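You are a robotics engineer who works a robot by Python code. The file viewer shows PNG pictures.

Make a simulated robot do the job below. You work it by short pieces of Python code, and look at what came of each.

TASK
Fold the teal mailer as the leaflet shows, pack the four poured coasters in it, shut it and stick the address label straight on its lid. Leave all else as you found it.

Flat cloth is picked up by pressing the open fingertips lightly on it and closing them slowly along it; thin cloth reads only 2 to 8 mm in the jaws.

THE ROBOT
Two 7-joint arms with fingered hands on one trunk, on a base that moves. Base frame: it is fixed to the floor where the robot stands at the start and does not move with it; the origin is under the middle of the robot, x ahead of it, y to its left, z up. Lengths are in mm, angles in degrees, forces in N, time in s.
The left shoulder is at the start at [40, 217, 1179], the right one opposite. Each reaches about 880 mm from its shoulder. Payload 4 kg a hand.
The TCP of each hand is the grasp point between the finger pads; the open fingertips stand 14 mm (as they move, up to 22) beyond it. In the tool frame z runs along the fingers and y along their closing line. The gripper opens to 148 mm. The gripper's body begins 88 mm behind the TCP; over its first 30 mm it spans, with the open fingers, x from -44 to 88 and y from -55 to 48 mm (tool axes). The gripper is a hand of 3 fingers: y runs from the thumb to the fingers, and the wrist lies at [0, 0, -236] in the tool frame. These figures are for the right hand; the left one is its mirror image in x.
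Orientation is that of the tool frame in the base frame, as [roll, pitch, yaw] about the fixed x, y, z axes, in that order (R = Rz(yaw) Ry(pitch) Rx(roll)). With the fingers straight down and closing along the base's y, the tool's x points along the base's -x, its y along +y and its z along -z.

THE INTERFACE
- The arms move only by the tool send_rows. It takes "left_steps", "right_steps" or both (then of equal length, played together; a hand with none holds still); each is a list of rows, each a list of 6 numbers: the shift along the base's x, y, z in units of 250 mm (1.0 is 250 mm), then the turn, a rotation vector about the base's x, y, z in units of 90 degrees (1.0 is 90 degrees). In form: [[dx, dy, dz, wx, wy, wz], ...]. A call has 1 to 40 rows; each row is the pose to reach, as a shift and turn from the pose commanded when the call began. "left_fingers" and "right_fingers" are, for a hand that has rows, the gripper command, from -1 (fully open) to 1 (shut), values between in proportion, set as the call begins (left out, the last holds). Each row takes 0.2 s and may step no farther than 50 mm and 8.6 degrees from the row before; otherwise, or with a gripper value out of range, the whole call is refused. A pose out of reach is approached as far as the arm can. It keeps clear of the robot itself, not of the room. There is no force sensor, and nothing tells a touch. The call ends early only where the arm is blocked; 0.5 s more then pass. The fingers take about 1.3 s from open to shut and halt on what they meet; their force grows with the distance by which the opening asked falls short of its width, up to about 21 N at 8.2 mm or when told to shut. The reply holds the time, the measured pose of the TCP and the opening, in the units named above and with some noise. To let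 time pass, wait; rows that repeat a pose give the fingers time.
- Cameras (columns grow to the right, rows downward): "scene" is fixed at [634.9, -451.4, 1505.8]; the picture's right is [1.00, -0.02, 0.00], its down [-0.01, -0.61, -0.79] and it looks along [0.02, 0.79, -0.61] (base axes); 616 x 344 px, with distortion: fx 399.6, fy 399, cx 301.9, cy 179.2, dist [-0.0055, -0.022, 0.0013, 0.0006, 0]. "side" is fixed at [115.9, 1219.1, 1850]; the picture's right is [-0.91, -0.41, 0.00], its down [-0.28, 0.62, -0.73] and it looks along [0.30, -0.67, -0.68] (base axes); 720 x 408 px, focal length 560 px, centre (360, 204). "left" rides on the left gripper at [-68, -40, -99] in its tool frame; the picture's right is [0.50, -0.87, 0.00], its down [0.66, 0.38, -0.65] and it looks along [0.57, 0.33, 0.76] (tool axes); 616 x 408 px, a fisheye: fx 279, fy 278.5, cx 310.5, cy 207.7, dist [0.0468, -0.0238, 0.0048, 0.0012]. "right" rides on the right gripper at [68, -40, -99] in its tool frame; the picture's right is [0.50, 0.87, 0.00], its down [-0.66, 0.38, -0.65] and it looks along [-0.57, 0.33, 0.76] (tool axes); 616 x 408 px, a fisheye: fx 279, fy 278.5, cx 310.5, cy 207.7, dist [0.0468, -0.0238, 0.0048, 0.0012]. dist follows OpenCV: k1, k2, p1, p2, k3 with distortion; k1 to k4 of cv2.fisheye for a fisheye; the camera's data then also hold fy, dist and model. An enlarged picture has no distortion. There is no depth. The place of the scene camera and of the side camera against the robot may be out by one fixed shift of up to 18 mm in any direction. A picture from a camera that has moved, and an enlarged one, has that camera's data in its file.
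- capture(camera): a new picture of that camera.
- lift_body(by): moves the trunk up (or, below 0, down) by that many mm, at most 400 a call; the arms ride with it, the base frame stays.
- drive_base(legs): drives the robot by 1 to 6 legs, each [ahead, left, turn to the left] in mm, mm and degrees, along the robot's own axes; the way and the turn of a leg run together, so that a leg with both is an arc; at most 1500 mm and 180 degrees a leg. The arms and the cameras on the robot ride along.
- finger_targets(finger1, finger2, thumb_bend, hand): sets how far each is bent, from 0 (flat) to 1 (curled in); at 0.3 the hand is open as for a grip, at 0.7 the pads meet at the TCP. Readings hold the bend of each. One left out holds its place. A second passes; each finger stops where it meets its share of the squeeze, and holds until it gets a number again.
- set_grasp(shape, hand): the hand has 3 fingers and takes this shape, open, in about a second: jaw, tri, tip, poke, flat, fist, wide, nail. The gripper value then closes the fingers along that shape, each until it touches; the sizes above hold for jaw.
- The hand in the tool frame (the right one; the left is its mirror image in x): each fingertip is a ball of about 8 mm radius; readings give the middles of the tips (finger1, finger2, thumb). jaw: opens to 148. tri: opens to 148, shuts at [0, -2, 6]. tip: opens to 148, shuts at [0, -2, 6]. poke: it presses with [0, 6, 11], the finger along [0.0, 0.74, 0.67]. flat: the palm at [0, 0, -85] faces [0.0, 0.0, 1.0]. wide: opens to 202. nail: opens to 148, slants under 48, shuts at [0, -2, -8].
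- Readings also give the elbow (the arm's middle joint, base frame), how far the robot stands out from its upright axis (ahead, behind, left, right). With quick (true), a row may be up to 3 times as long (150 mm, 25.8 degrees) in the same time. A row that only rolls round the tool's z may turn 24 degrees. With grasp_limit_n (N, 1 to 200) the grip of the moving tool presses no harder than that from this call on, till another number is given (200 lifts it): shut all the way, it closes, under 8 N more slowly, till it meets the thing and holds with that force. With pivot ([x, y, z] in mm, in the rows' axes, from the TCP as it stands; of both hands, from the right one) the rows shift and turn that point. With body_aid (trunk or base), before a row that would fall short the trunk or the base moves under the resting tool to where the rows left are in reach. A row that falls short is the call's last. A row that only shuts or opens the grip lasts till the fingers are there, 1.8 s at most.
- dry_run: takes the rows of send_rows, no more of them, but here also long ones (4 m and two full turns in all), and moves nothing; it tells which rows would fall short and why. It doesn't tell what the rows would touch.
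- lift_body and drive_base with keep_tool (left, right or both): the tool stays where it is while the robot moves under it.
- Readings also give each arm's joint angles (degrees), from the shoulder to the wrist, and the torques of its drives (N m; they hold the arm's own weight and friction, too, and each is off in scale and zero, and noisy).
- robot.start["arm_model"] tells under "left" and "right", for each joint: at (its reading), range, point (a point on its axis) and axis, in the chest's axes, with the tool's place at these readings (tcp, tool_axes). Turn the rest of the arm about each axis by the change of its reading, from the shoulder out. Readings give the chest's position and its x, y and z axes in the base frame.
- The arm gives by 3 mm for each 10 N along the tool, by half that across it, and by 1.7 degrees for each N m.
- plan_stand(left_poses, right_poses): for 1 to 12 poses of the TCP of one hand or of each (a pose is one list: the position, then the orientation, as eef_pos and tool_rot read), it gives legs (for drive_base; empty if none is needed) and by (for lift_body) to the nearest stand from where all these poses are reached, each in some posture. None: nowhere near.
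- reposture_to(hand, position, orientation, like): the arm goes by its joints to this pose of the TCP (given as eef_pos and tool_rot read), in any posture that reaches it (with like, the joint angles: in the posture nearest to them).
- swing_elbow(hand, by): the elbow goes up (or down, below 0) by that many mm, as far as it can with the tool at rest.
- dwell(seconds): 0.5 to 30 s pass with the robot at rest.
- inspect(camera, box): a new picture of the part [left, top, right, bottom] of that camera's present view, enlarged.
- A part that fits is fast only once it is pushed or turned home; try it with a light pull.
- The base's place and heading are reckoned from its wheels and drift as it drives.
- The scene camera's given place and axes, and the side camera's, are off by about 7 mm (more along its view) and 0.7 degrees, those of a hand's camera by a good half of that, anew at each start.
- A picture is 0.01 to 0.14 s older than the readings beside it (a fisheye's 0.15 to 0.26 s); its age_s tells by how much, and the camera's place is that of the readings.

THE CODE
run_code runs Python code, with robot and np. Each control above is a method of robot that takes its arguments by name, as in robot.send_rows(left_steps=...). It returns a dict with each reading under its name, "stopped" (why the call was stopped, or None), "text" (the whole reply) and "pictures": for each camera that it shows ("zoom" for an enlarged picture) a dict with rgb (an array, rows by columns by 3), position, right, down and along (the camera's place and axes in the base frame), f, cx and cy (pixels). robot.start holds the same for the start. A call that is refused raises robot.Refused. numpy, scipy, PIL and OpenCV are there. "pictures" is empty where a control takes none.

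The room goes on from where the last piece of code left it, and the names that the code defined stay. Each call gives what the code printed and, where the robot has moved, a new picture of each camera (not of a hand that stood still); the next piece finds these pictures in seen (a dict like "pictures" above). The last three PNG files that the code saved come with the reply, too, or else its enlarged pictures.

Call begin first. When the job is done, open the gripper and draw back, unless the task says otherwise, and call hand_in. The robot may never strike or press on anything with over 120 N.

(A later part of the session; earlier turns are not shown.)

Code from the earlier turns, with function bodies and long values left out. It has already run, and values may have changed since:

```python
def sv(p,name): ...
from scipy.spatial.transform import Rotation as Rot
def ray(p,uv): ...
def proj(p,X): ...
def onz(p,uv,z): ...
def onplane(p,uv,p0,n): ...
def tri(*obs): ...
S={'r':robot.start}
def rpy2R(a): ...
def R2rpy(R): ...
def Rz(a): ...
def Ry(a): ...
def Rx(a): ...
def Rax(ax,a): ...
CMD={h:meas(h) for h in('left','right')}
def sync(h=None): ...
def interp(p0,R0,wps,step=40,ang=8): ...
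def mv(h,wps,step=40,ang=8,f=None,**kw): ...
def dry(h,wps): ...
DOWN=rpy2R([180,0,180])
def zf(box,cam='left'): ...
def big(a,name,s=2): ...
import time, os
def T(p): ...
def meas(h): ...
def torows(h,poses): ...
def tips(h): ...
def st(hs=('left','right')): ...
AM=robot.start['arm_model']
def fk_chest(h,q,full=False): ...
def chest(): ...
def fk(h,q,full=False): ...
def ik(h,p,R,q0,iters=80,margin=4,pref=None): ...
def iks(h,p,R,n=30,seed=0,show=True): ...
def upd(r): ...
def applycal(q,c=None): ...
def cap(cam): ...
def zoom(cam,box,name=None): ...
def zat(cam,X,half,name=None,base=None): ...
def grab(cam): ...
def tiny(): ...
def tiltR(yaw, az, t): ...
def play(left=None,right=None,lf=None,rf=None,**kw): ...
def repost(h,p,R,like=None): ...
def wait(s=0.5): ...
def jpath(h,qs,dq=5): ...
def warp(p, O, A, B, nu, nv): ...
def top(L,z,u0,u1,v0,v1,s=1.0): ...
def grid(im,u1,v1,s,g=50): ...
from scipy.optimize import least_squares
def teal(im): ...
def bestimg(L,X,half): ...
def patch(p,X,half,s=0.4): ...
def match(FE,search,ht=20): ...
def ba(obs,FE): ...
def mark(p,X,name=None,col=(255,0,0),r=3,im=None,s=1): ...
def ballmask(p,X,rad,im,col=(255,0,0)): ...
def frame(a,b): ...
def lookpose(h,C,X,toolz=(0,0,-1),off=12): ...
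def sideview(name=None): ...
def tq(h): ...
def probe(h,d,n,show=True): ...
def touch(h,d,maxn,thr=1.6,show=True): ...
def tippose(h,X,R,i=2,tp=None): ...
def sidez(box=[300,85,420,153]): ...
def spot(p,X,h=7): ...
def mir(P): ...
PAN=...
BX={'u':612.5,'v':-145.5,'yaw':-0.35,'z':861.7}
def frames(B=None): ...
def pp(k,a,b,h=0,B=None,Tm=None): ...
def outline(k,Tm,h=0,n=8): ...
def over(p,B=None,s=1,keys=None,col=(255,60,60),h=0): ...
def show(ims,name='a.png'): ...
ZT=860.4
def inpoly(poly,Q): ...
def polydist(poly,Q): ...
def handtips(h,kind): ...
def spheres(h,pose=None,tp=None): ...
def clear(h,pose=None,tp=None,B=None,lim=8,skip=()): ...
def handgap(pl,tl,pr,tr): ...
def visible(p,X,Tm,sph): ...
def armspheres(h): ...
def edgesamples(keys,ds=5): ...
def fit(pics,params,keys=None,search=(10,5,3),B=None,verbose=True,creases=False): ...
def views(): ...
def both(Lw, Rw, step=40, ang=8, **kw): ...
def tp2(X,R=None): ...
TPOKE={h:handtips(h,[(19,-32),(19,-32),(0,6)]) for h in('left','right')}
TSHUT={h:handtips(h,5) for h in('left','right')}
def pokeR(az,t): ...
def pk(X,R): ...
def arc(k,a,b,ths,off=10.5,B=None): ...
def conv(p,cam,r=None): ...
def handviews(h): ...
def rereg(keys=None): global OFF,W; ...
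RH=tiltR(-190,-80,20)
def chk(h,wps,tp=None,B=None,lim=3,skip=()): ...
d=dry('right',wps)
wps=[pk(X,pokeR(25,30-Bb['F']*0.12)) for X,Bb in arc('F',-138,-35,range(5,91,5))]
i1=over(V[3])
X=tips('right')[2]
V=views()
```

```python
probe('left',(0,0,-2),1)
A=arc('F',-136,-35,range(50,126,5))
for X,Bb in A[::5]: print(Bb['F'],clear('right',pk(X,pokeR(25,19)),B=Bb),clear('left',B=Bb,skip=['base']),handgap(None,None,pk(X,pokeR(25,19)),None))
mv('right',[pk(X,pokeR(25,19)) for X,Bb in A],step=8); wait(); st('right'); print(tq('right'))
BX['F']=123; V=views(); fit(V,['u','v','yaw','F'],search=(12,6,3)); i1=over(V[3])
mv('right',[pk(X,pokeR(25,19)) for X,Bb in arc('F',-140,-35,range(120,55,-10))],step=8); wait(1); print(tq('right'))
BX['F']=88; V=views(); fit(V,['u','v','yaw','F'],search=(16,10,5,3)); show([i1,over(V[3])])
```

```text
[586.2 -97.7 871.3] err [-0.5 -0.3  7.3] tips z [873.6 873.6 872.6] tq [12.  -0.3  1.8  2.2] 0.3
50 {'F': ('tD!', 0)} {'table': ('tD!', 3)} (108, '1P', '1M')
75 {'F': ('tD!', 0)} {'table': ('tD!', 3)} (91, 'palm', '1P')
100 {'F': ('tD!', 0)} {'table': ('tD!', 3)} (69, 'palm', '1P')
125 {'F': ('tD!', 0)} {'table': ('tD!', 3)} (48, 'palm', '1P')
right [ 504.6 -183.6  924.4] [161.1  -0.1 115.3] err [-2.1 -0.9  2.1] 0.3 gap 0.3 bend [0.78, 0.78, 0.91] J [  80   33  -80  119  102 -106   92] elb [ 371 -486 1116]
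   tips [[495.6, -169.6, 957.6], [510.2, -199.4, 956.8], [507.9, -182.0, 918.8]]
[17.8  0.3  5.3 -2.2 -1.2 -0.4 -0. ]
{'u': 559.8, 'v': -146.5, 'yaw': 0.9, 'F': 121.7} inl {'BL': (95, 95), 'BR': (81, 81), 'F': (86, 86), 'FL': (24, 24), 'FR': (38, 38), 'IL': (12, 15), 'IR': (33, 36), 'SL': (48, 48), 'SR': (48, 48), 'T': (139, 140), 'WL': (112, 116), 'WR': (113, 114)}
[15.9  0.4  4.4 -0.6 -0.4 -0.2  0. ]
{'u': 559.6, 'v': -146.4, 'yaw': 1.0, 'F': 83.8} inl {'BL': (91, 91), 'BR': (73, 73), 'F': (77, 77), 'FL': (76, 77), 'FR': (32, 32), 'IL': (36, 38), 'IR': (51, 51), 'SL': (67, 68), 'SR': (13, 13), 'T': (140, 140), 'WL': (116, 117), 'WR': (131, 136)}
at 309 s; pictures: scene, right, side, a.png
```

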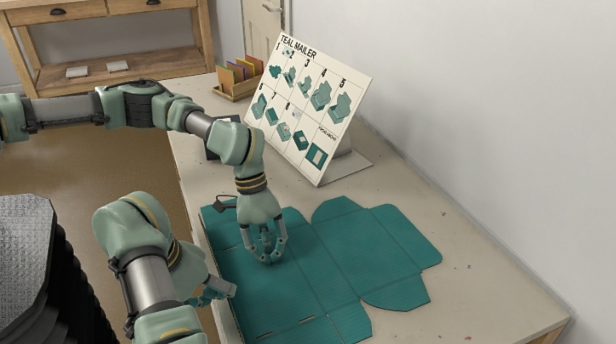

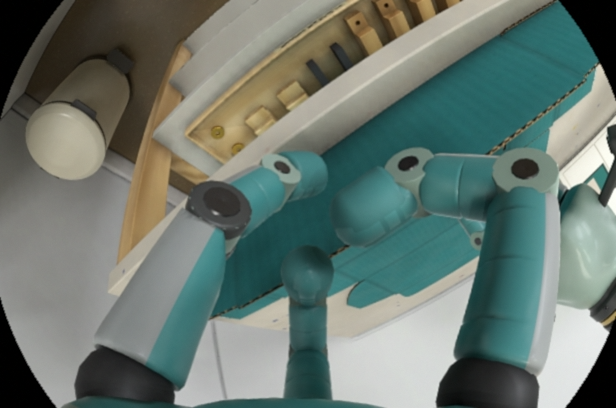

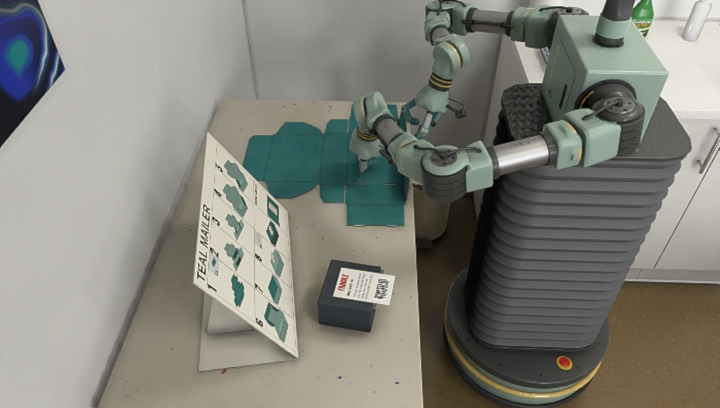

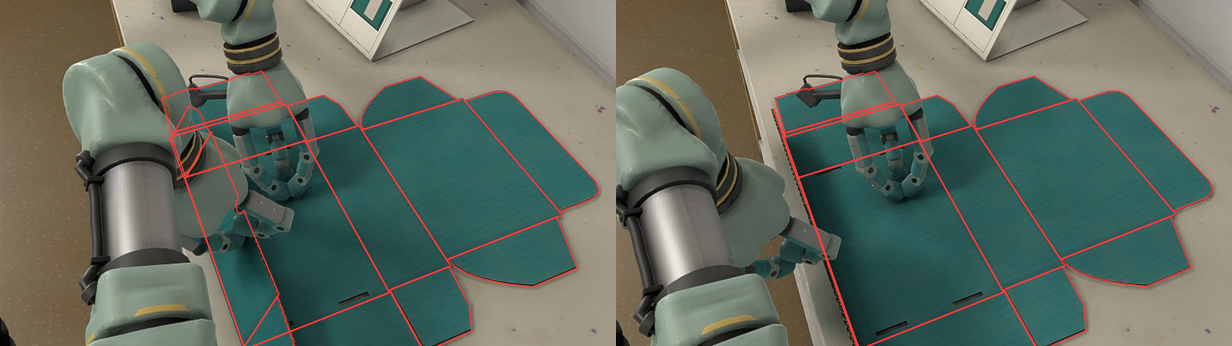

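```python
A=arc('F',-136,-35,[80,90,100,110,120,126,131])
mv('right',[pk(X,pokeR(25,19)) for X,Bb in A],step=8); wait()
BX['F']=128; V=views(); fit(V,['u','v','yaw','F'],search=(12,6,3))
mv('right',[pk(X,pokeR(25,19)) for X,Bb in arc('F',-140,-35,range(120,65,-10))]+[pk(pp('base',-110,-60,120),pokeR(45,10))],step=10); wait(1)
BX['F']=90; V=views(); fit(V,['u','v','yaw','F'],search=(12,6,3)); show([over(V[1]),over(V[3])])
```

```text
{'u': 559.5, 'v': -145.9, 'yaw': 0.9, 'F': 129.6} inl {'BL': (95, 95), 'BR': (85, 85), 'F': (82, 85), 'FL': (25, 25), 'FR': (37, 38), 'IL': (12, 12), 'IR': (31, 31), 'SL': (50, 50), 'SR': (50, 50), 'T': (140, 140), 'WL': (115, 116), 'WR': (112, 113)}
{'u': 559.3, 'v': -146.4, 'yaw': 1.1, 'F': 91.4} inl {'BL': (80, 80), 'BR': (90, 91), 'F': (60, 60), 'FL': (35, 36), 'FR': (31, 32), 'IL': (30, 30), 'IR': (55, 57), 'SL': (55, 55), 'SR': (42, 44), 'T': (167, 167), 'WL': (120, 120), 'WR': (96, 96)}
at 318 s; pictures: scene, right, side, a.png
```

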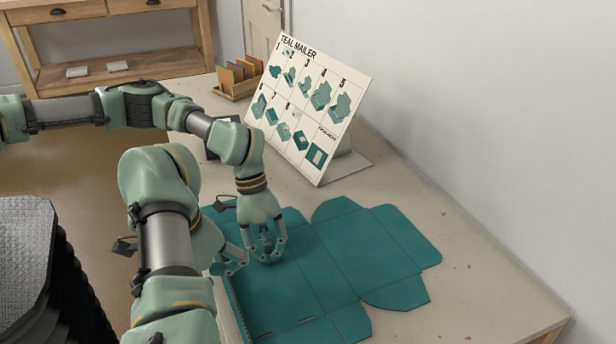

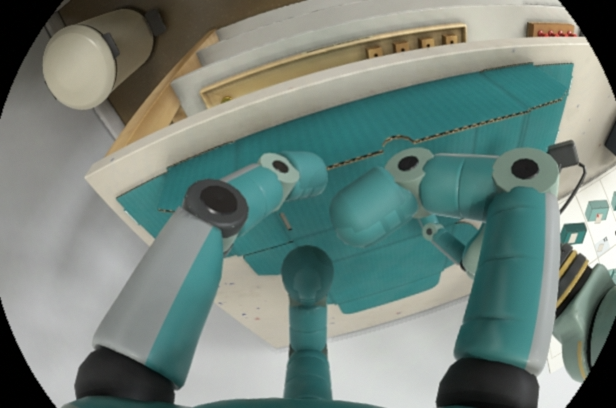

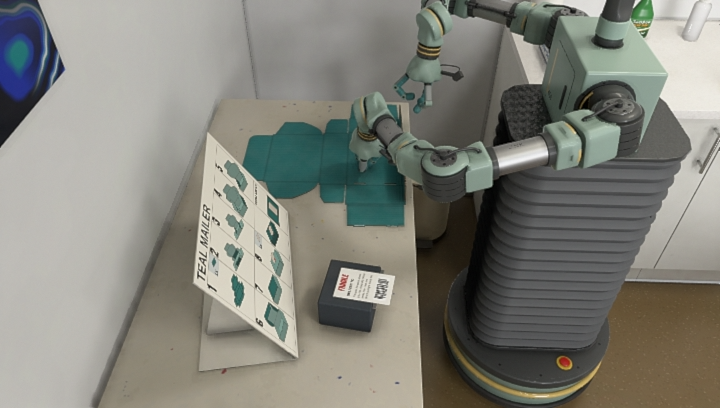

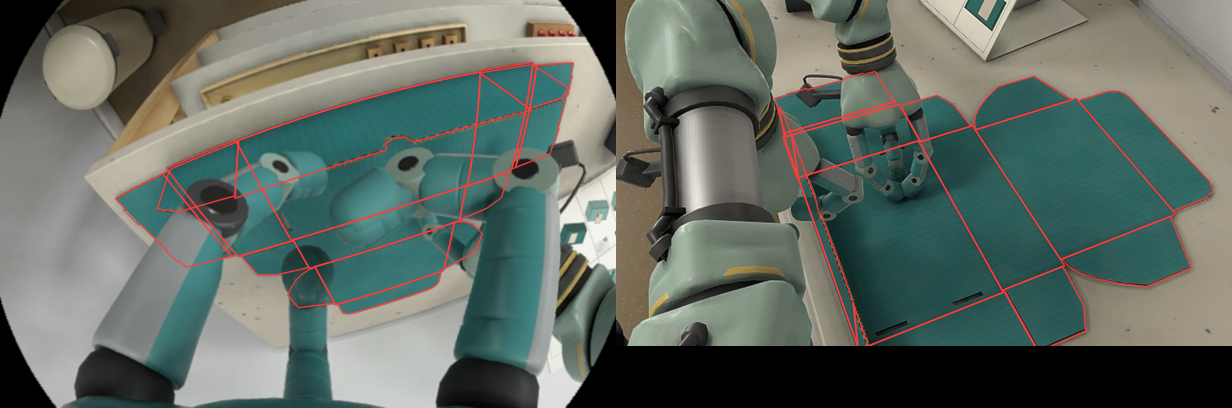

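```python
mv('left',pk(pp('base',30,45,130),RH),step=20)
upd(robot.set_grasp(shape='jaw',hand='right'))
both([((540,40,1020),Rz(-200)@DOWN)],[((540,-340,1040),Rz(20)@DOWN)],lf=-1); wait(1)
V=views(); fit(V,['u','v','yaw','F'])
upd(robot.drive_base(legs=[[70,0,0]])); sync()
both([((540,40,1020),Rz(-200)@DOWN)],[((540,-340,1040),Rz(20)@DOWN)]); wait(1); rereg(); st(); print(chest()[0]); tiny()
# plan of the straddle, in the lid's frame
def lidR(Tm,tilt,az=90):
    return Tm['lid'][0]@tiltR(az-90,az,tilt)
def TJ(h,r): return handtips(h,r)
def thumbat(X,R,r): return (np.array(X,float)-R@np.array([0,-r,6.]),R)
def follow(h,poses,q=None):
    q=np.array(S['r'][h+'_joint angles'],float) if q is None else q; out=[]
    for P,R in poses:
        q,ep,er=ik(h,np.array(P,float),R,q,iters=40,margin=2,pref=np.r_[q[:2],-85,q[3:]]); out.append((np.round(q).astype(int).tolist(),round(ep),round(er)))
    return out
PL=[]
for th,de,b,tilt,az in [(8,2,-140,60,75),(20,8,-125,65,78),(35,14,-105,75,82),(55,15,-92,85,88),(80,15,-92,90,90),(105,15,-92,90,90),(129,15,-92,90,90)]:
    Bb=dict(BX); Bb['B']=th; Bb['lid']=de; Tm=frames(Bb); P=thumbat(pp('lid',195,b,-10.5,Tm=Tm),lidR(Tm,tilt,az),26); PL.append(P)
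    print(th,P[0],clear('right',P,TJ('right',26),Bb,lim=10))
for o in follow('right',PL): print(o)
```

```text
{'u': 559.8, 'v': -147.7, 'yaw': 1.0, 'F': 90.4} inl {'BL': (92, 94), 'BR': (112, 113), 'F': (62, 62), 'FL': (69, 71), 'FR': (38, 38), 'IL': (62, 62), 'IR': (83, 83), 'SL': (57, 57), 'SR': (44, 44), 'T': (185, 185), 'WL': (97, 99), 'WR': (139, 139)}
{'u': 558.7, 'v': -146.1, 'yaw': 1.0} inl {'BL': (128, 130), 'BR': (126, 130), 'F': (80, 80), 'FL': (67, 70), 'FR': (72, 72), 'IL': (135, 141), 'IR': (113, 113), 'SL': (59, 70), 'SR': (69, 70), 'T': (200, 200), 'WL': (119, 122), 'WR': (115, 115)}
shift [ 1.  -1.5  0. ] 0.04
left [ 540.6   38.9 1017.4] [179.9   0.1 -19.9] err [-0.3  0.5 -2.6] 0.2 gap 147.6 bend [0.3, 0.3, 0.3] J [ 105   34  -95  111  137 -107    1] elb [ 439  302 1256]
   tips [[460.9, 24.7, 1011.8], [592.6, -23.4, 1011.7], [568.1, 116.1, 1011.2]]
right [ 540.5 -340.4 1039.4] [ 179.9    0.  -160.2] err [-0.7  1.1 -0.6] 0.2 gap 147.7 bend [0.3, 0.3, 0.3] J [  94   48  -75  111  148 -133    2] elb [ 385 -566 1199]
   tips [[459.8, -325.4, 1033.9], [594.4, -277.8, 1033.3], [568.1, -417.2, 1033.6]]
[  95.6  -91.7 1174.3]
8 [ 755.  -276.8  894.9] {'WR': ('tM', -2), 'table': ('tP', -4)}
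20 [ 740.8 -264.1  922.4] {'WR': ('tM', -1), 'PR': ('cam', 10), 'IR': ('cam', 3), 'table': ('cam', 0)}
35 [ 715.5 -249.1  948.8] {'BR': ('cam', 2), 'lid': ('tD!', 0), 'WR': ('tD!', 0), 'table': ('cam', -12)}
55 [ 680.2 -241.3  969.8] {'lid': ('tD!', 0), 'WR': ('tD', 5), 'table': ('cam', 1)}
80 [ 631.  -244.5  977.8] {'lid': ('tD!', 0), 'WR': ('tD', 6)}
105 [ 582.6 -245.3  964. ] {'lid': ('tD!', 0), 'WR': ('tD', 6)}
129 [ 545.7 -246.   932.8] {'F': ('2M', 8), 'FR': ('2P', -2), 'lid': ('tD!', 0), 'WR': ('tD', 6), 'SR': ('1P', 10)}
([58, 33, -50, 52, 138, -77, -67], 0, 0)
([56, 38, -55, 62, 150, -64, -93], 0, 0)
([50, 36, -47, 60, 162, -73, -119], 0, 0)
([48, 31, -33, 57, 162, -95, -128], 0, 0)
([42, 33, -28, 68, 162, -99, -146], 0, 0)
([32, 36, -22, 81, 159, -95, -170], 0, 0)
([22, 18, 8, 86, 152, -124, -170], 0, 0)
at 328 s; pictures: scene, right, left, side, t.png
```

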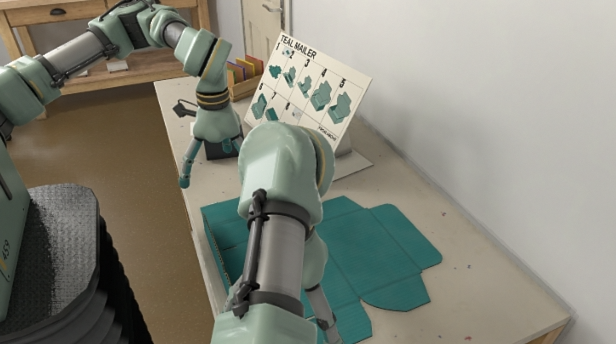

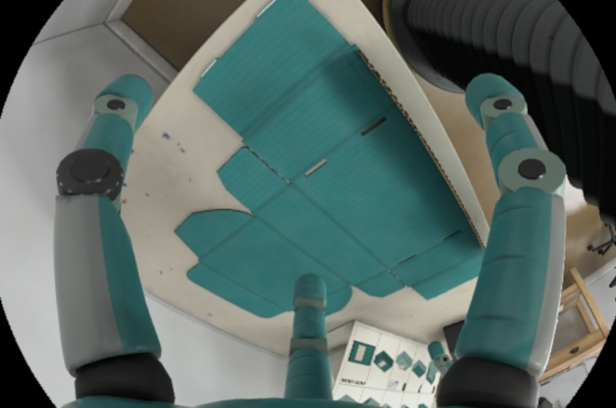

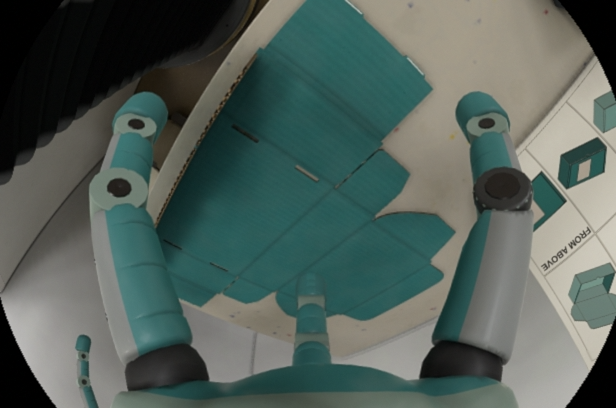

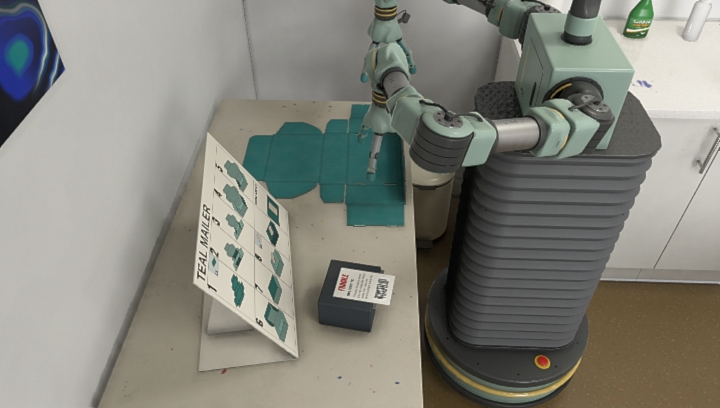

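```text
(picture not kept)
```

```python
_SPC={}
def localsph(h,tp):
    key=(h,np.round(tp).tobytes())
    if key not in _SPC: _SPC[key]=spheres(h,(np.zeros(3),np.eye(3)),tp)
    return _SPC[key]
LEAF=np.array([[777,85,862],[701,504,862],[853,531,1124],[928,112,1124.]])
def dists(sp,Tm,skip=()):
    out=[]
    for k in PAN:
        if k in skip: continue
        R,t=Tm[k]; Q=(sp[:,:3]-t)@R
        near=np.abs(Q[:,2])<sp[:,3]+25; d=np.full(len(sp),25.)
        if near.any(): d[near]=np.minimum(25,np.hypot(polydist(PAN[k][3],Q[near,:2]),Q[near,2])-sp[near,3]-1.2)
        out.append(d)
    out.append(np.hypot(np.maximum(sp[:,2]-ZT,0),np.hypot(np.maximum(455-sp[:,0],0),np.maximum(-438-sp[:,1],0)))-sp[:,3])
    e1=LEAF[1]-LEAF[0]; l1=np.linalg.norm(e1); e1=e1/l1; e2=LEAF[3]-LEAF[0]; l2=np.linalg.norm(e2); e2=e2/l2; D=sp[:,:3]-LEAF[0]
    out.append(np.linalg.norm(D-np.clip(D@e1,0,l1)[:,None]*e1-np.clip(D@e2,0,l2)[:,None]*e2,axis=1)-sp[:,3]-15)
    return np.array(out)
def plan(h,steps,tp,fi,q0=None,R0=None,margin=5,other=None,wR=3,verbose=True,jm=10):
    # steps: dicts with X (tip centre), B (box state), optional R (preferred turn), free (slack directions n x 3, mm per unit cost)
    q=np.array(S['r'][h+'_joint angles'],float) if q0 is None else np.array(q0,float); rg=np.array(AM[h]['range']); ls,nm=localsph(h,tp); out=[]
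    mg=np.array([(-1 if (n[0]=='12t'[fi] and n[1]=='D') else (1 if n[:2]=='12t'[fi]+'M' else (margin if n[0] in '12t' else margin+5))) for n in nm],float)
    osp=None if other is None else other[:,:]
    Rp=R0; c,C=chest()
    for s in steps:
        Tm=frames(s['B']); fr=np.array(s.get('free',np.zeros((0,3))),float).reshape(-1,3); qp=q.copy()
        def f(x):
            P,R,pts,_=fk_chest(h,x[:7],True); P=c+C@P; R=C@R; sp=ls.copy(); sp[:,:3]=ls[:,:3]@R.T+P
            r=[(P+R@tp[fi]-s['X']-x[7:]@fr)*2,x[7:],np.maximum(mg-dists(sp,Tm,s.get('skip',())),0).max(0),np.maximum(rg[:,0]+jm-x[:7],0),np.maximum(x[:7]-rg[:,1]+jm,0),(x[:7]-qp)*0.02,[(x[2]+80)*0.01],[max(0,35-x[3])*.5],[max(0,1020-(c+C@pts[3])[2])*.2]]
            if Rp is not None: r.append(Rot.from_matrix(R@Rp.T).as_rotvec()*wR)
            if 'R' in s: r.append(Rot.from_matrix(R@s['R'].T).as_rotvec()*s.get('w',4))
            if osp is not None: r.append(np.maximum(25-(np.linalg.norm(sp[:,None,:3]-osp[None,:,:3],axis=2)-sp[:,None,3]-osp[None,:,3]).min(1),0)*.5)
            return np.concatenate(r)
        if 'R' in s and not out: q=ik(h,s['X']-s['R']@tp[fi],s['R'],q,iters=50,margin=jm)[0]; qp=q.copy()
        so=least_squares(f,np.r_[q,np.zeros(len(fr))],x_scale=np.r_[np.ones(7)*5,np.ones(len(fr))],max_nfev=30); q=so.x[:7]; P,R=fk(h,q); Rp=R
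        X=s['X']+so.x[7:]@fr; ep=np.linalg.norm(P+R@tp[fi]-X); P=X-R@tp[fi]; out.append((P,R))
        if verbose: print(s.get('n',''),'tip',X.round(),'z',R[:,2].round(2),'q',np.round(q).astype(int),'e',round(ep,1),clear(h,(P,R),tp,s['B'],lim=3,skip=s.get('skip',())))
    S['qplan']=q
    return out
def step(k,a,b,n='',off=10.5,fa=0,fb=0,**ch):
    ex={x:ch.pop(x) for x in('R','w','skip') if x in ch}
    Bb=dict(BX); Bb.update(ch); Tm=frames(Bb); d=dict(X=pp(k,a,b,-off,Tm=Tm),B=Bb,n=n or ch,**ex); fr=[]
    if fa: fr.append(Tm[k][0][:,0]*fa)
    if fb: fr.append(Tm[k][0][:,1]*fb)
    if fr: d['free']=fr
    return d
t0=time.time()
steps=[step('lid',200,b,B=th,lid=de,fb=4,fa=3) for th,de,b in [(9,3,-140),(15,6,-130),(25,10,-115),(38,15,-100),(52,16,-92),(66,16,-92),(80,16,-92),(95,16,-92),(110,16,-92),(120,16,-92),(129,16,-92)]]
steps[0]['R']=tiltR(-15,75,52)
PL=plan('right',steps,TJ('right',35),2); print(time.time()-t0)
```

```text
{'B': 9, 'lid': 3} tip [ 760. -294.  873.] z [ 0.2  0.8 -0.5] q [ 60  27 -35  42 130 -92 -52] e 0.3 {'WR': ('tD', -2)}
{'B': 15, 'lid': 6} tip [ 760. -274.  889.] z [ 0.2  0.9 -0.2] q [ 59  27 -40  35 154 -92 -74] e 0.2 {'WR': ('tM', 0)}
{'B': 25, 'lid': 10} tip [ 752. -259.  913.] z [ 0.2  1.  -0.1] q [  59   25  -34   35  154 -100  -72] e 0.0 {'lid': ('tD!', 3), 'WR': ('tD!', 0)}
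{'B': 38, 'lid': 15} tip [ 734. -250.  940.] z [ 0.1  1.  -0. ] q [  58   22  -22   32  154 -108  -46] e 0.5 {'lid': ('tD!', 0), 'WR': ('tM', -1)}
{'B': 52, 'lid': 16} tip [ 715. -242.  970.] z [ 0.5  0.7 -0.6] q [ 55  37 -39  95  96 -75   3] e 0.6 {'lid': ('tD', -8), 'WR': ('tD', -9)}
{'B': 66, 'lid': 16} tip [ 685. -242.  977.] z [ 0.2  1.  -0.2] q [ 55  39 -46  66 154 -74   6] e 1.7 {'lid': ('tD', -7), 'WR': ('tM', -11)}
{'B': 80, 'lid': 16} tip [ 655. -238.  985.] z [-0.3  0.7 -0.7] q [  75   18  -40   42  154 -144   16] e 0.1 {'lid': ('tD!', 0), 'WR': ('tM', 3)}
{'B': 95, 'lid': 16} tip [ 623. -239.  985.] z [-0.3  0.7 -0.7] q [  70   25  -42   61  154 -136   22] e 0.0 {'lid': ('tD!', 0)}
{'B': 110, 'lid': 16} tip [ 591. -239.  977.] z [-0.3  0.7 -0.7] q [  67   29  -45   72  154 -130   23] e 0.0 {'lid': ('tD!', 0)}
{'B': 120, 'lid': 16} tip [ 572. -239.  968.] z [-0.3  0.6 -0.7] q [  66   32  -49   77  154 -126   22] e 0.0 {'lid': ('tD!', 0)}
{'B': 129, 'lid': 16} tip [ 556. -240.  956.] z [-0.3  0.6 -0.7] q [  66   34  -51   80  154 -123   21] e 0.0 {'lid': ('tD!', 0)}
11.693992376327515
at 328 s; pictures: none, as the robot has not moved
```

```python
steps=[]
for th,de,b,tilt,az,lag in [(9,3,-140,52,75,0),(15,6,-130,62,78,0),(25,10,-115,70,80,5),(38,15,-100,72,82,12),(52,16,-92,75,85,18),(66,16,-92,78,85,22),(80,16,-92,80,88,25),(95,16,-92,82,90,28),(110,16,-92,85,95,30),(120,16,-92,88,100,30),(129,16,-92,90,100,30)]:
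    s=step('lid',203,b,B=th,lid=de,fb=3,fa=3); s['R']=frames(s['B'])['lid'][0]@tiltR(az-90,az,tilt)@Rz(lag); s['w']=8; steps.append(s)
out=[];q=None
for s in steps:
    out+=plan('right',[s],TJ('right',35),2,q0=q,jm=6); q=S['qplan']
PL=out
for n,Lh in[('h1',pk(pp('base',-22,35,10),tiltR(-190,-80,30))),('h2',pk(pp('base',-15,140,10),tiltR(-180,-85,42)))]:
    print(n,follow('left',[Lh]))
    for s,P in list(zip(steps,PL))[4:]: print('  ',s['B']['B'],clear('left',Lh,TSHUT['left'],s['B'],lim=15,skip=['base','SL']),handgap(Lh,TSHUT['left'],P,TJ('right',35)))
```

```text
{'B': 9, 'lid': 3} tip [ 761. -294.  873.] z [ 0.3  0.8 -0.5] q [ 57  32 -44  53 133 -80 -63] e 0.4 {'WR': ('tD', -2)}
{'B': 15, 'lid': 6} tip [ 763. -274.  890.] z [ 0.2  0.9 -0.2] q [ 60  26 -41  35 152 -93 -78] e 0.3 {'WR': ('tM', -1)}
{'B': 25, 'lid': 10} tip [ 754. -259.  915.] z [ 0.2  1.  -0.2] q [ 58  31 -46  46 158 -88 -92] e 0.1 {'WR': ('tD!', 0)}
{'B': 38, 'lid': 15} tip [ 736. -246.  943.] z [ 0.   1.  -0.1] q [  58   24  -31   38  158 -111  -91] e 0.1 {'lid': ('tD!', 0), 'WR': ('tD!', 2)}
{'B': 52, 'lid': 16} tip [ 713. -241.  966.] z [-0.1  1.  -0.1] q [  57   26  -29   47  158 -114  -90] e 0.1 {'lid': ('tD!', 0)}
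{'B': 66, 'lid': 16} tip [ 685. -244.  981.] z [-0.   1.  -0.2] q [  54   38  -41   68  159  -94 -107] e 0.2 {'lid': ('tD!', 0), 'WR': ('tD', 2)}
{'B': 80, 'lid': 16} tip [ 655. -244.  989.] z [ 0.   1.  -0.2] q [  50   46  -45   82  159  -80 -125] e 0.2 {'lid': ('tD!', 0), 'WR': ('tD', 2)}
{'B': 95, 'lid': 16} tip [ 622. -245.  989.] z [ 0.1  1.  -0.2] q [  45   52  -47   93  158  -69 -146] e 0.2 {'lid': ('tD!', 0), 'WR': ('tD', 2)}
{'B': 110, 'lid': 16} tip [ 589. -246.  981.] z [ 0.1  1.  -0.1] q [  38   57  -47  101  158  -59 -166] e 0.2 {'lid': ('tD!', 0), 'WR': ('tD', 2)}
{'B': 120, 'lid': 16} tip [ 567. -246.  973.] z [ 0.1  1.  -0.2] q [  38   58  -46  102  155  -66 -166] e 0.2 {'lid': ('tD!', 0)}
{'B': 129, 'lid': 16} tip [ 551. -245.  960.] z [ 0.1  0.9 -0.4] q [  33   60  -41  111  138  -61 -166] e 0.2 {'lid': ('tD!', 0)}
h1 [([69, 30, -80, 113, 94, -78, 3], 0, 0)]
   52 {'F': ('1P', 2), 'FL': ('cam', -1), 'table': ('tD!', 0)} (151, '2P', '1D!')
   66 {'F': ('1P', 2), 'FL': ('cam', -1), 'table': ('tD!', 0)} (138, '2P', '1D!')
   80 {'F': ('1P', 2), 'FL': ('cam', -1), 'table': ('tD!', 0)} (127, '2P', '1D!')
   95 {'F': ('1P', 2), 'FL': ('cam', -1), 'table': ('tD!', 0)} (119, '2P', '1D!')
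   110 {'F': ('1P', 2), 'FL': ('cam', -1), 'lid': ('body', -12), 'WL': ('body', -26), 'T': ('body', -6), 'table': ('tD!', 0)} (117, '2P', '1D!')
   120 {'F': ('1P', 2), 'FL': ('cam', -1), 'lid': ('body', -32), 'WL': ('body', -29), 'T': ('body', 7), 'table': ('tD!', 0)} (123, '2P', 'tD!')
   129 {'F': ('1P', 2), 'FL': ('cam', -1), 'lid': ('body', -20), 'WL': ('body', -19), 'table': ('tD!', 0)} (119, '2P', 'tD!')
h2 [([62, 50, -76, 112, 108, -61, -20], 0, 0)]
   52 {'FL': ('1P', 14), 'PL': ('tM', 6), 'IL': ('tP', 7), 'table': ('tD!', -1)} (251, '2P', '1D!')
   66 {'FL': ('1P', 14), 'PL': ('tM', 6), 'IL': ('tP', 7), 'table': ('tD!', -1)} (246, '2P', '1D!')
   80 {'FL': ('1P', 14), 'PL': ('tM', 6), 'IL': ('tP', 7), 'table': ('tD!', -1)} (241, '2P', '1D!')
   95 {'FL': ('1P', 14), 'PL': ('tM', 6), 'IL': ('tP', 7), 'table': ('tD!', -1)} (234, '2D!', '1D!')
   110 {'FL': ('1P', 14), 'WL': ('palm', 13), 'PL': ('tM', 6), 'IL': ('tP', 7), 'table': ('tD!', -1)} (228, '1D!', '1D!')
   120 {'FL': ('1P', 14), 'WL': ('palm', 2), 'PL': ('tM', 6), 'IL': ('tP', 7), 'table': ('tD!', -1)} (233, '1D!', '1D!')
   129 {'FL': ('1P', 14), 'BL': ('2P', 8), 'WL': ('palm', 3), 'PL': ('tM', 6), 'IL': ('tP', 7), 'table': ('tD!', -1)} (229, '1P', '2D!')
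at 328 s; pictures: none, as the robot has not moved
```

```python
R0=PL[0][1]; X0=pp('lid',200,-190,0); X0[2]=ZT+15
w=[thumbat(X0+[-60,-20,110],tiltR(-10,80,25),35),thumbat(X0+[0,-10,40],R0,35),thumbat(X0,R0,35)]
print(chk('right',w,TJ('right',35),lim=5)); print(dry('right',w).split('\n')[0])
mv('right',w,f=0.26,step=25); st('right')
RLp=Rz(-90+BX['yaw'])@DOWN
G=pp('F',-76.3-42,0,0); print(G)
w=[(G+[0,60,130],Rz(-140)@DOWN),(G+[0,0,70],RLp),(G+[0,0,6],RLp)]
mv('left',w[:2],f=0.55); mv('left',w[2:],step=12); wait(); st('left')
```

```text
{}
every row is in reach
right [ 761.1 -321.2  907.2] [118.7  10.3 165.8] err [ 1.2  0.4 -1.3] 0.4 gap 54.7 bend [0.55, 0.55, 0.55] J [ 56  30 -29  47 128 -93 -61] elb [ 406 -481 1020]
   tips [[733.6, -299.8, 914.0], [791.6, -314.5, 926.4], [764.2, -333.8, 874.1]]
[ 483.8 -149.   903.7]
left [ 482.4 -150.3  908. ] [-179.8    0.1   90.8] err [-1.3 -1.3 -1.7] 0.3 gap 33.7 bend [0.61, 0.61, 0.6] J [ 114   -3 -124  106  125  -60  112] elb [ 469   78 1310]
   tips [[494.9, -172.5, 901.8], [494.1, -129.0, 902.0], [458.4, -150.4, 902.0]]
at 337 s; pictures: scene, right, left, side
```

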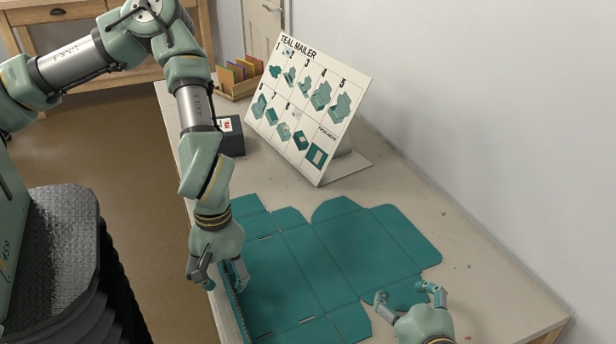

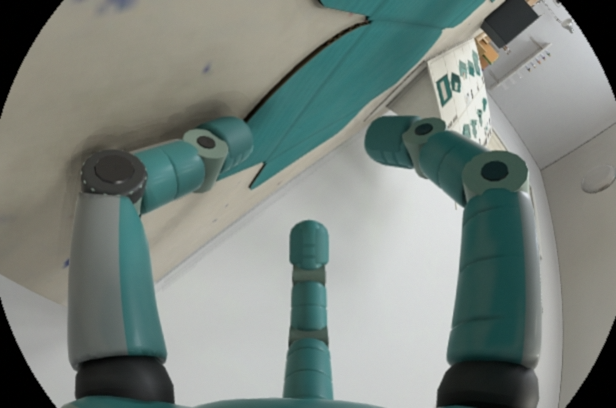

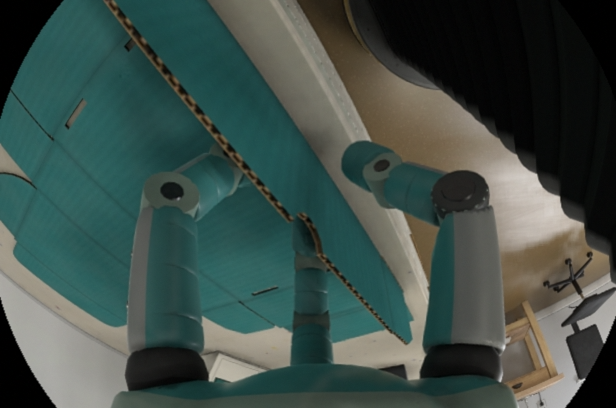

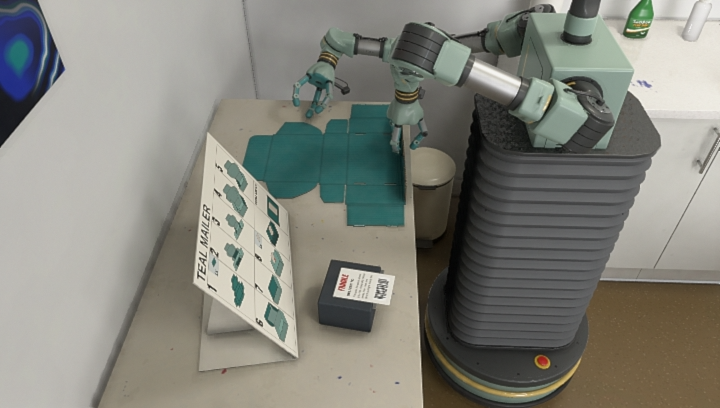

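```python
BX0=dict(BX)
piv=pp('T',365.5,0,-1.2)
def pitched(ph):
    Bb=dict(BX0); Rr=Rax(Rz(BX0['yaw'])@[0,1,0],ph); c=piv+Rr@(np.array([BX0['u'],BX0['v'],BX0['z']])-piv); Bb.update(u=c[0],v=c[1],z=c[2],pitch=ph); return Bb,Rr
print(clear('right',B=pitched(15)[0],lim=10))
G0=G+[2,0,6]
mv('left',(G0,RLp)); play(left=[CMD['left']]*3,lf=1); wait(); st('left')
def liftpose(ph):
    Rr=pitched(ph)[1]; return (piv+Rr@(G0-piv),Rax(Rz(BX0['yaw'])@[0,1,0],ph*0.6)@RLp)
mv('left',[liftpose(p) for p in range(1,16)],step=9); wait(); st('left')
BX.update(pitched(17)[0]); BX['B']=4; BX['lid']=4; BX['roll']=0
V=views(); fit(V,['u','v','z','yaw','pitch','roll','B','lid','F'],search=(16,10,5,3)); show([over(V[1]),over(V[3])]); print(pp('WR',200,-160),tips('right')[2])
```

```text
{'BR': ('1M', 1), 'WR': ('1D!', 6), 'IR': ('cam', 9), 'table': ('tD!', 7)}
left [ 485.1 -150.5  908.8] [-179.8    0.1   90.8] err [-0.6 -1.5 -0.9] 0.3 gap 3.0 bend [0.71, 0.71, 0.68] J [ 114   -3 -124  106  125  -61  112] elb [ 466   82 1308]
   tips [[488.9, -154.9, 903.5], [487.5, -145.9, 903.3], [475.3, -150.2, 903.8]]
left [ 512.  -148.4 1020.9] [-171.    -0.2   90.9] err [-1.5  0.1 -0.9] 0.2 gap 3.3 bend [0.71, 0.71, 0.68] J [ 119    2 -114   91  154  -85  100] elb [ 459  111 1341]
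   tips [[514.9, -152.8, 1015.1], [513.5, -143.8, 1015.1], [501.5, -148.2, 1017.5]]
{'u': 575.4, 'v': -147.0, 'z': 954.9, 'yaw': 0.8, 'pitch': 15.0, 'roll': -0.1, 'B': -3.1, 'lid': 10.9, 'F': 85.7} inl {'BL': (110, 116), 'BR': (109, 112), 'F': (93, 93), 'FL': (38, 38), 'FR': (39, 39), 'IL': (118, 119), 'IR': (16, 16), 'SL': (54, 57), 'SR': (71, 73), 'T': (21, 24), 'WL': (49, 51), 'WR': (54, 55)}
[ 771.1 -304.3  906.4] [ 763.9 -334.8  876.2]
at 344 s; pictures: scene, left, side, a.png
```

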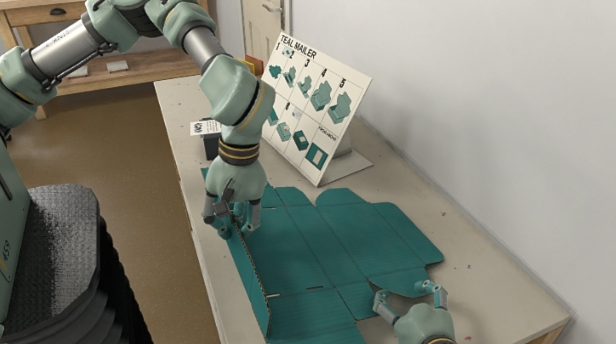

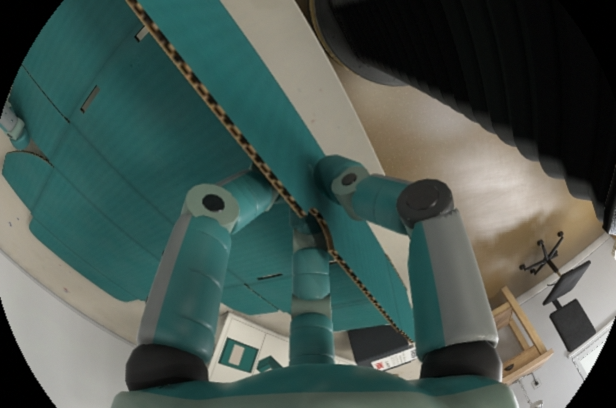

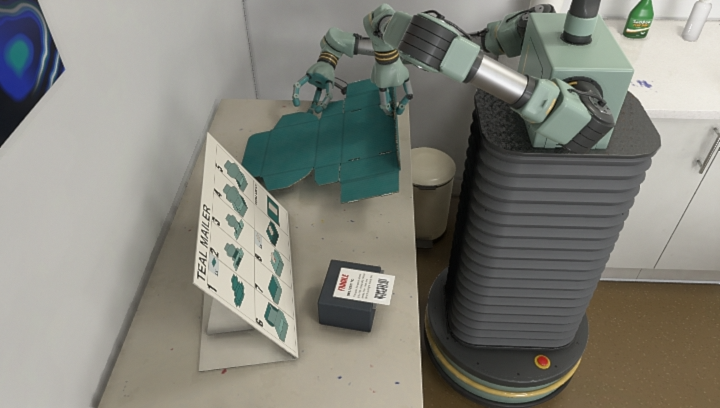

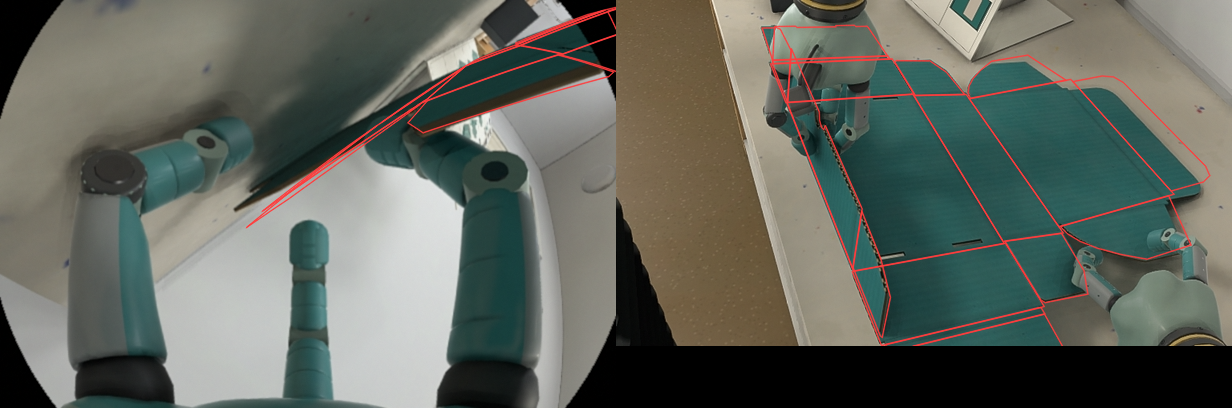

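```python
BX['B']=1; BX['lid']=1; fit(V,['u','v','z','yaw','pitch','roll','B','lid','F'],search=(6,4,3)); print(pp('WR',200,-160),pp('T',365,0))
X1=np.array([764,-276,885.]); R1=PL[1][1]
w=[thumbat([764,-315,878],R0,35),thumbat(X1,Rot.from_matrix([R0,R1]).mean().as_matrix(),35)]
print(chk('right',w,TJ('right',35),lim=5))
mv('right',w,step=8); st('right'); V=views(); show([over(V[1]),over(V[3])])
```

```text
{'u': 575.2, 'v': -146.8, 'z': 955.1, 'yaw': 0.7, 'pitch': 14.9, 'roll': -0.2, 'B': -2.1, 'lid': 3.3, 'F': 85.6} inl {'BL': (112, 116), 'BR': (104, 116), 'F': (94, 94), 'FL': (39, 39), 'FR': (38, 38), 'IL': (117, 118), 'IR': (16, 16), 'SL': (53, 58), 'SR': (73, 75), 'T': (164, 166), 'WL': (117, 117), 'WR': (131, 132)}
[ 770.2 -304.3  902.6] [ 928.3 -142.3  863.1]
{'BR': ('1M', 1, [760.0, -317.0, 909.0]), 'WR': ('1D!', -3, [761.0, -302.0, 911.0]), 'B': ('1D!', 3, [759.0, -282.0, 916.0]), 'lid': ('1D!', 3, [759.0, -277.0, 917.0])}
right [ 759.8 -266.9  918.9] [111.9  11.6 167.9] err [ 1.4  0.5 -0.1] 0.5 gap 54.7 bend [0.55, 0.55, 0.55] J [ 54  26 -27  49 130 -92 -63] elb [ 411 -458 1003]
   tips [[730.8, -247.9, 926.5], [789.0, -260.6, 940.2], [765.2, -275.6, 884.9]]
at 347 s; pictures: scene, right, side, a.png
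```

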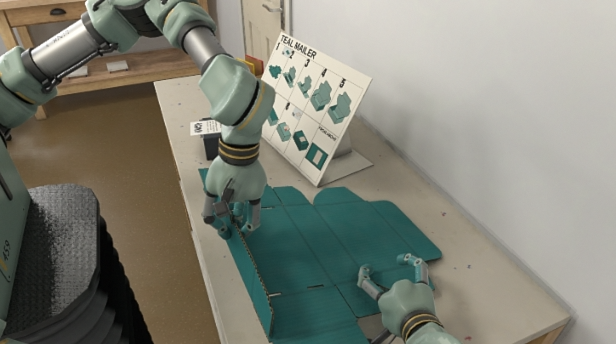

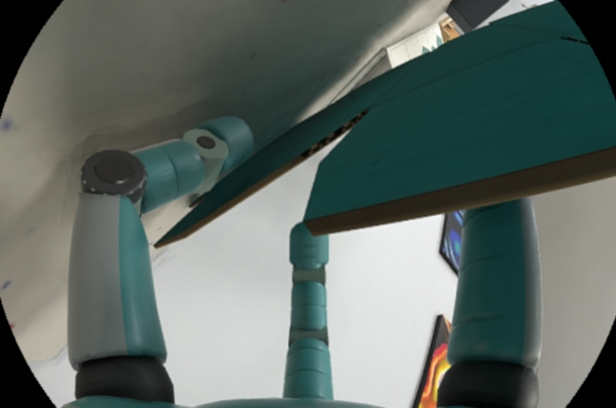

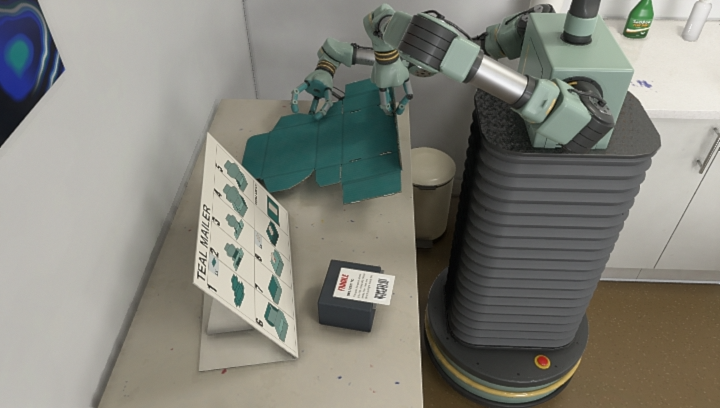

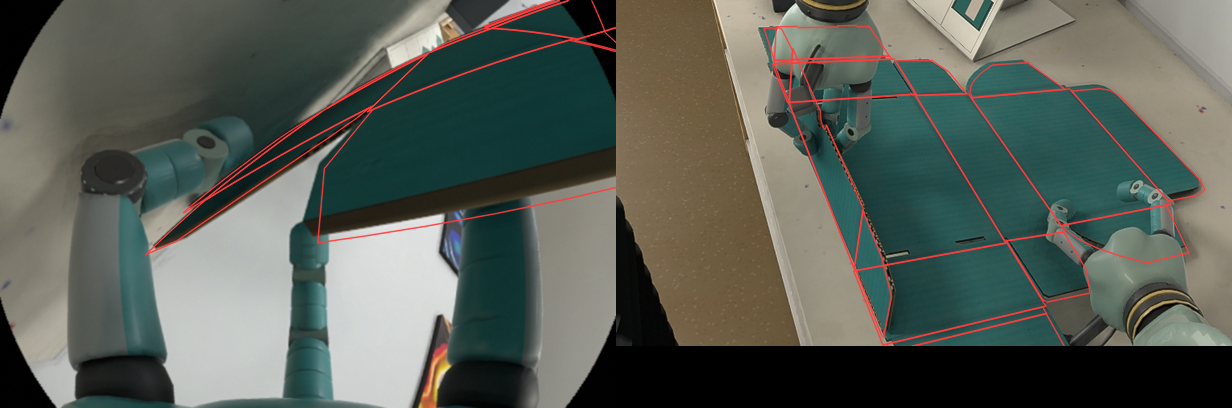

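```python
sp,nm=spheres('right'); print(sp[nm=='cam'],cap('right')['position'])
for ph in (15,12,9,6,3,0):
    Bb=pitched(ph)[0]; print(ph,clear('right',B=Bb,lim=12))
show([zat('scene',sp[nm=='cam'][0,:3],60),zat('side',sp[nm=='cam'][0,:3],45)])
```

```text
[[ 662.4 -367.6  902.9   21. ]
 [ 666.  -402.5  929.8    8. ]] [ 679.8 -353.1  913.1]
15 {'B': ('1D', 4), 'BR': ('1D', 6), 'lid': ('1D!', 2), 'WR': ('1D!', 2), 'table': ('tP', 11)}
12 {'WR': ('tM', 0), 'IR': ('cam', 6), 'table': ('tP', 11)}
9 {'BR': ('cam', 11), 'WR': ('tM', -9), 'PR': ('cam', 9), 'IR': ('cam', 1), 'table': ('tP', 11)}
6 {'WR': ('tM', -6), 'PR': ('cam', 12), 'IR': ('cam', 4), 'table': ('tP', 11)}
3 {'WR': ('tM', 3), 'table': ('tP', 11)}
0 {'WR': ('tM', 12), 'table': ('tP', 11)}
at 347 s; pictures: a.png
```

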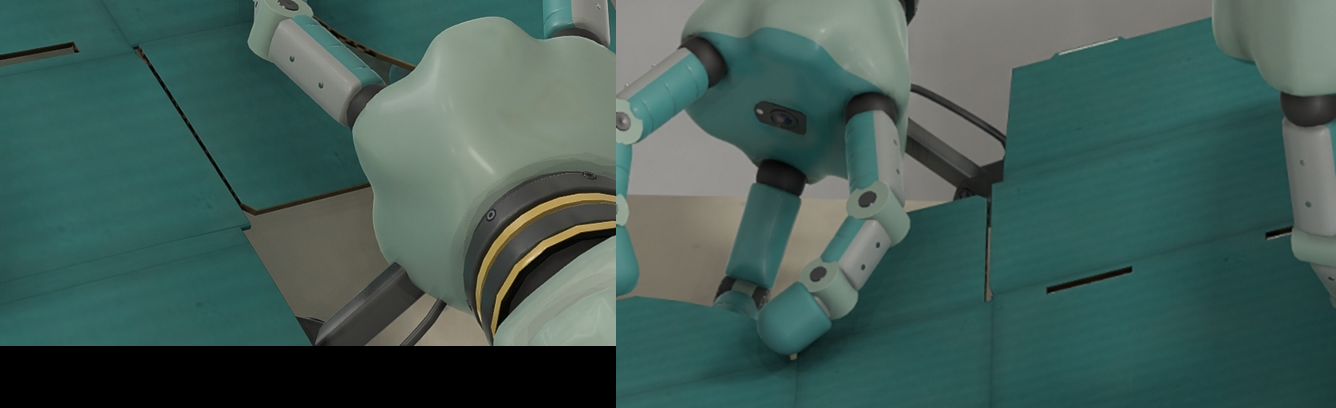

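```python
mv('right',(CMD['right'][0]+[12,-3,0],CMD['right'][1]),step=6)
mv('left',[liftpose(p) for p in list(range(14,0,-1))+[0.15]],step=9); wait(); st()
play(left=[CMD['left']]*3,lf=0.5); mv('left',(CMD['left'][0]+[0,0,60],RLp),step=15)
BX.update(BX0); BX['pitch']=-3; BX['roll']=-3; BX['z']=868; BX['B']=5; BX['lid']=1
V=views(); fit(V,['u','v','z','yaw','pitch','roll','B','lid','F','WR'],search=(12,8,5,3)); show([over(V[1]),over(V[3])])
```

```text
left [ 485.2 -149.1  909.2] [-179.9   -0.2   90.8] err [-0.7 -0.1 -1.6] 0.3 gap 3.3 bend [0.71, 0.71, 0.68] J [ 113   -2 -122  105  125  -63  113] elb [ 473   85 1303]
   tips [[489.0, -153.6, 903.9], [487.7, -144.5, 903.7], [475.4, -148.9, 904.2]]
right [ 771.  -270.2  919.6] [111.8  11.5 168. ] err [0.6 0.2 0.6] 0.5 gap 54.5 bend [0.55, 0.55, 0.55] J [ 57  24 -26  42 130 -94 -66] elb [ 425 -447 1016]
   tips [[741.9, -251.3, 927.3], [800.2, -263.9, 940.9], [776.4, -278.8, 885.6]]
{'u': 560.0, 'v': -144.8, 'z': 876.8, 'yaw': 2.2, 'pitch': -1.8, 'roll': -2.8, 'B': 0.2, 'lid': 2.8, 'F': 89.1, 'WR': 1.3} inl {'BL': (106, 106), 'BR': (107, 107), 'F': (121, 121), 'FL': (57, 66), 'FR': (11, 11), 'IL': (46, 46), 'IR': (13, 13), 'SL': (63, 63), 'SR': (41, 42), 'T': (169, 169), 'WL': (105, 105), 'WR': (101, 101)}
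at 355 s; pictures: scene, right, left, side, a.png
```

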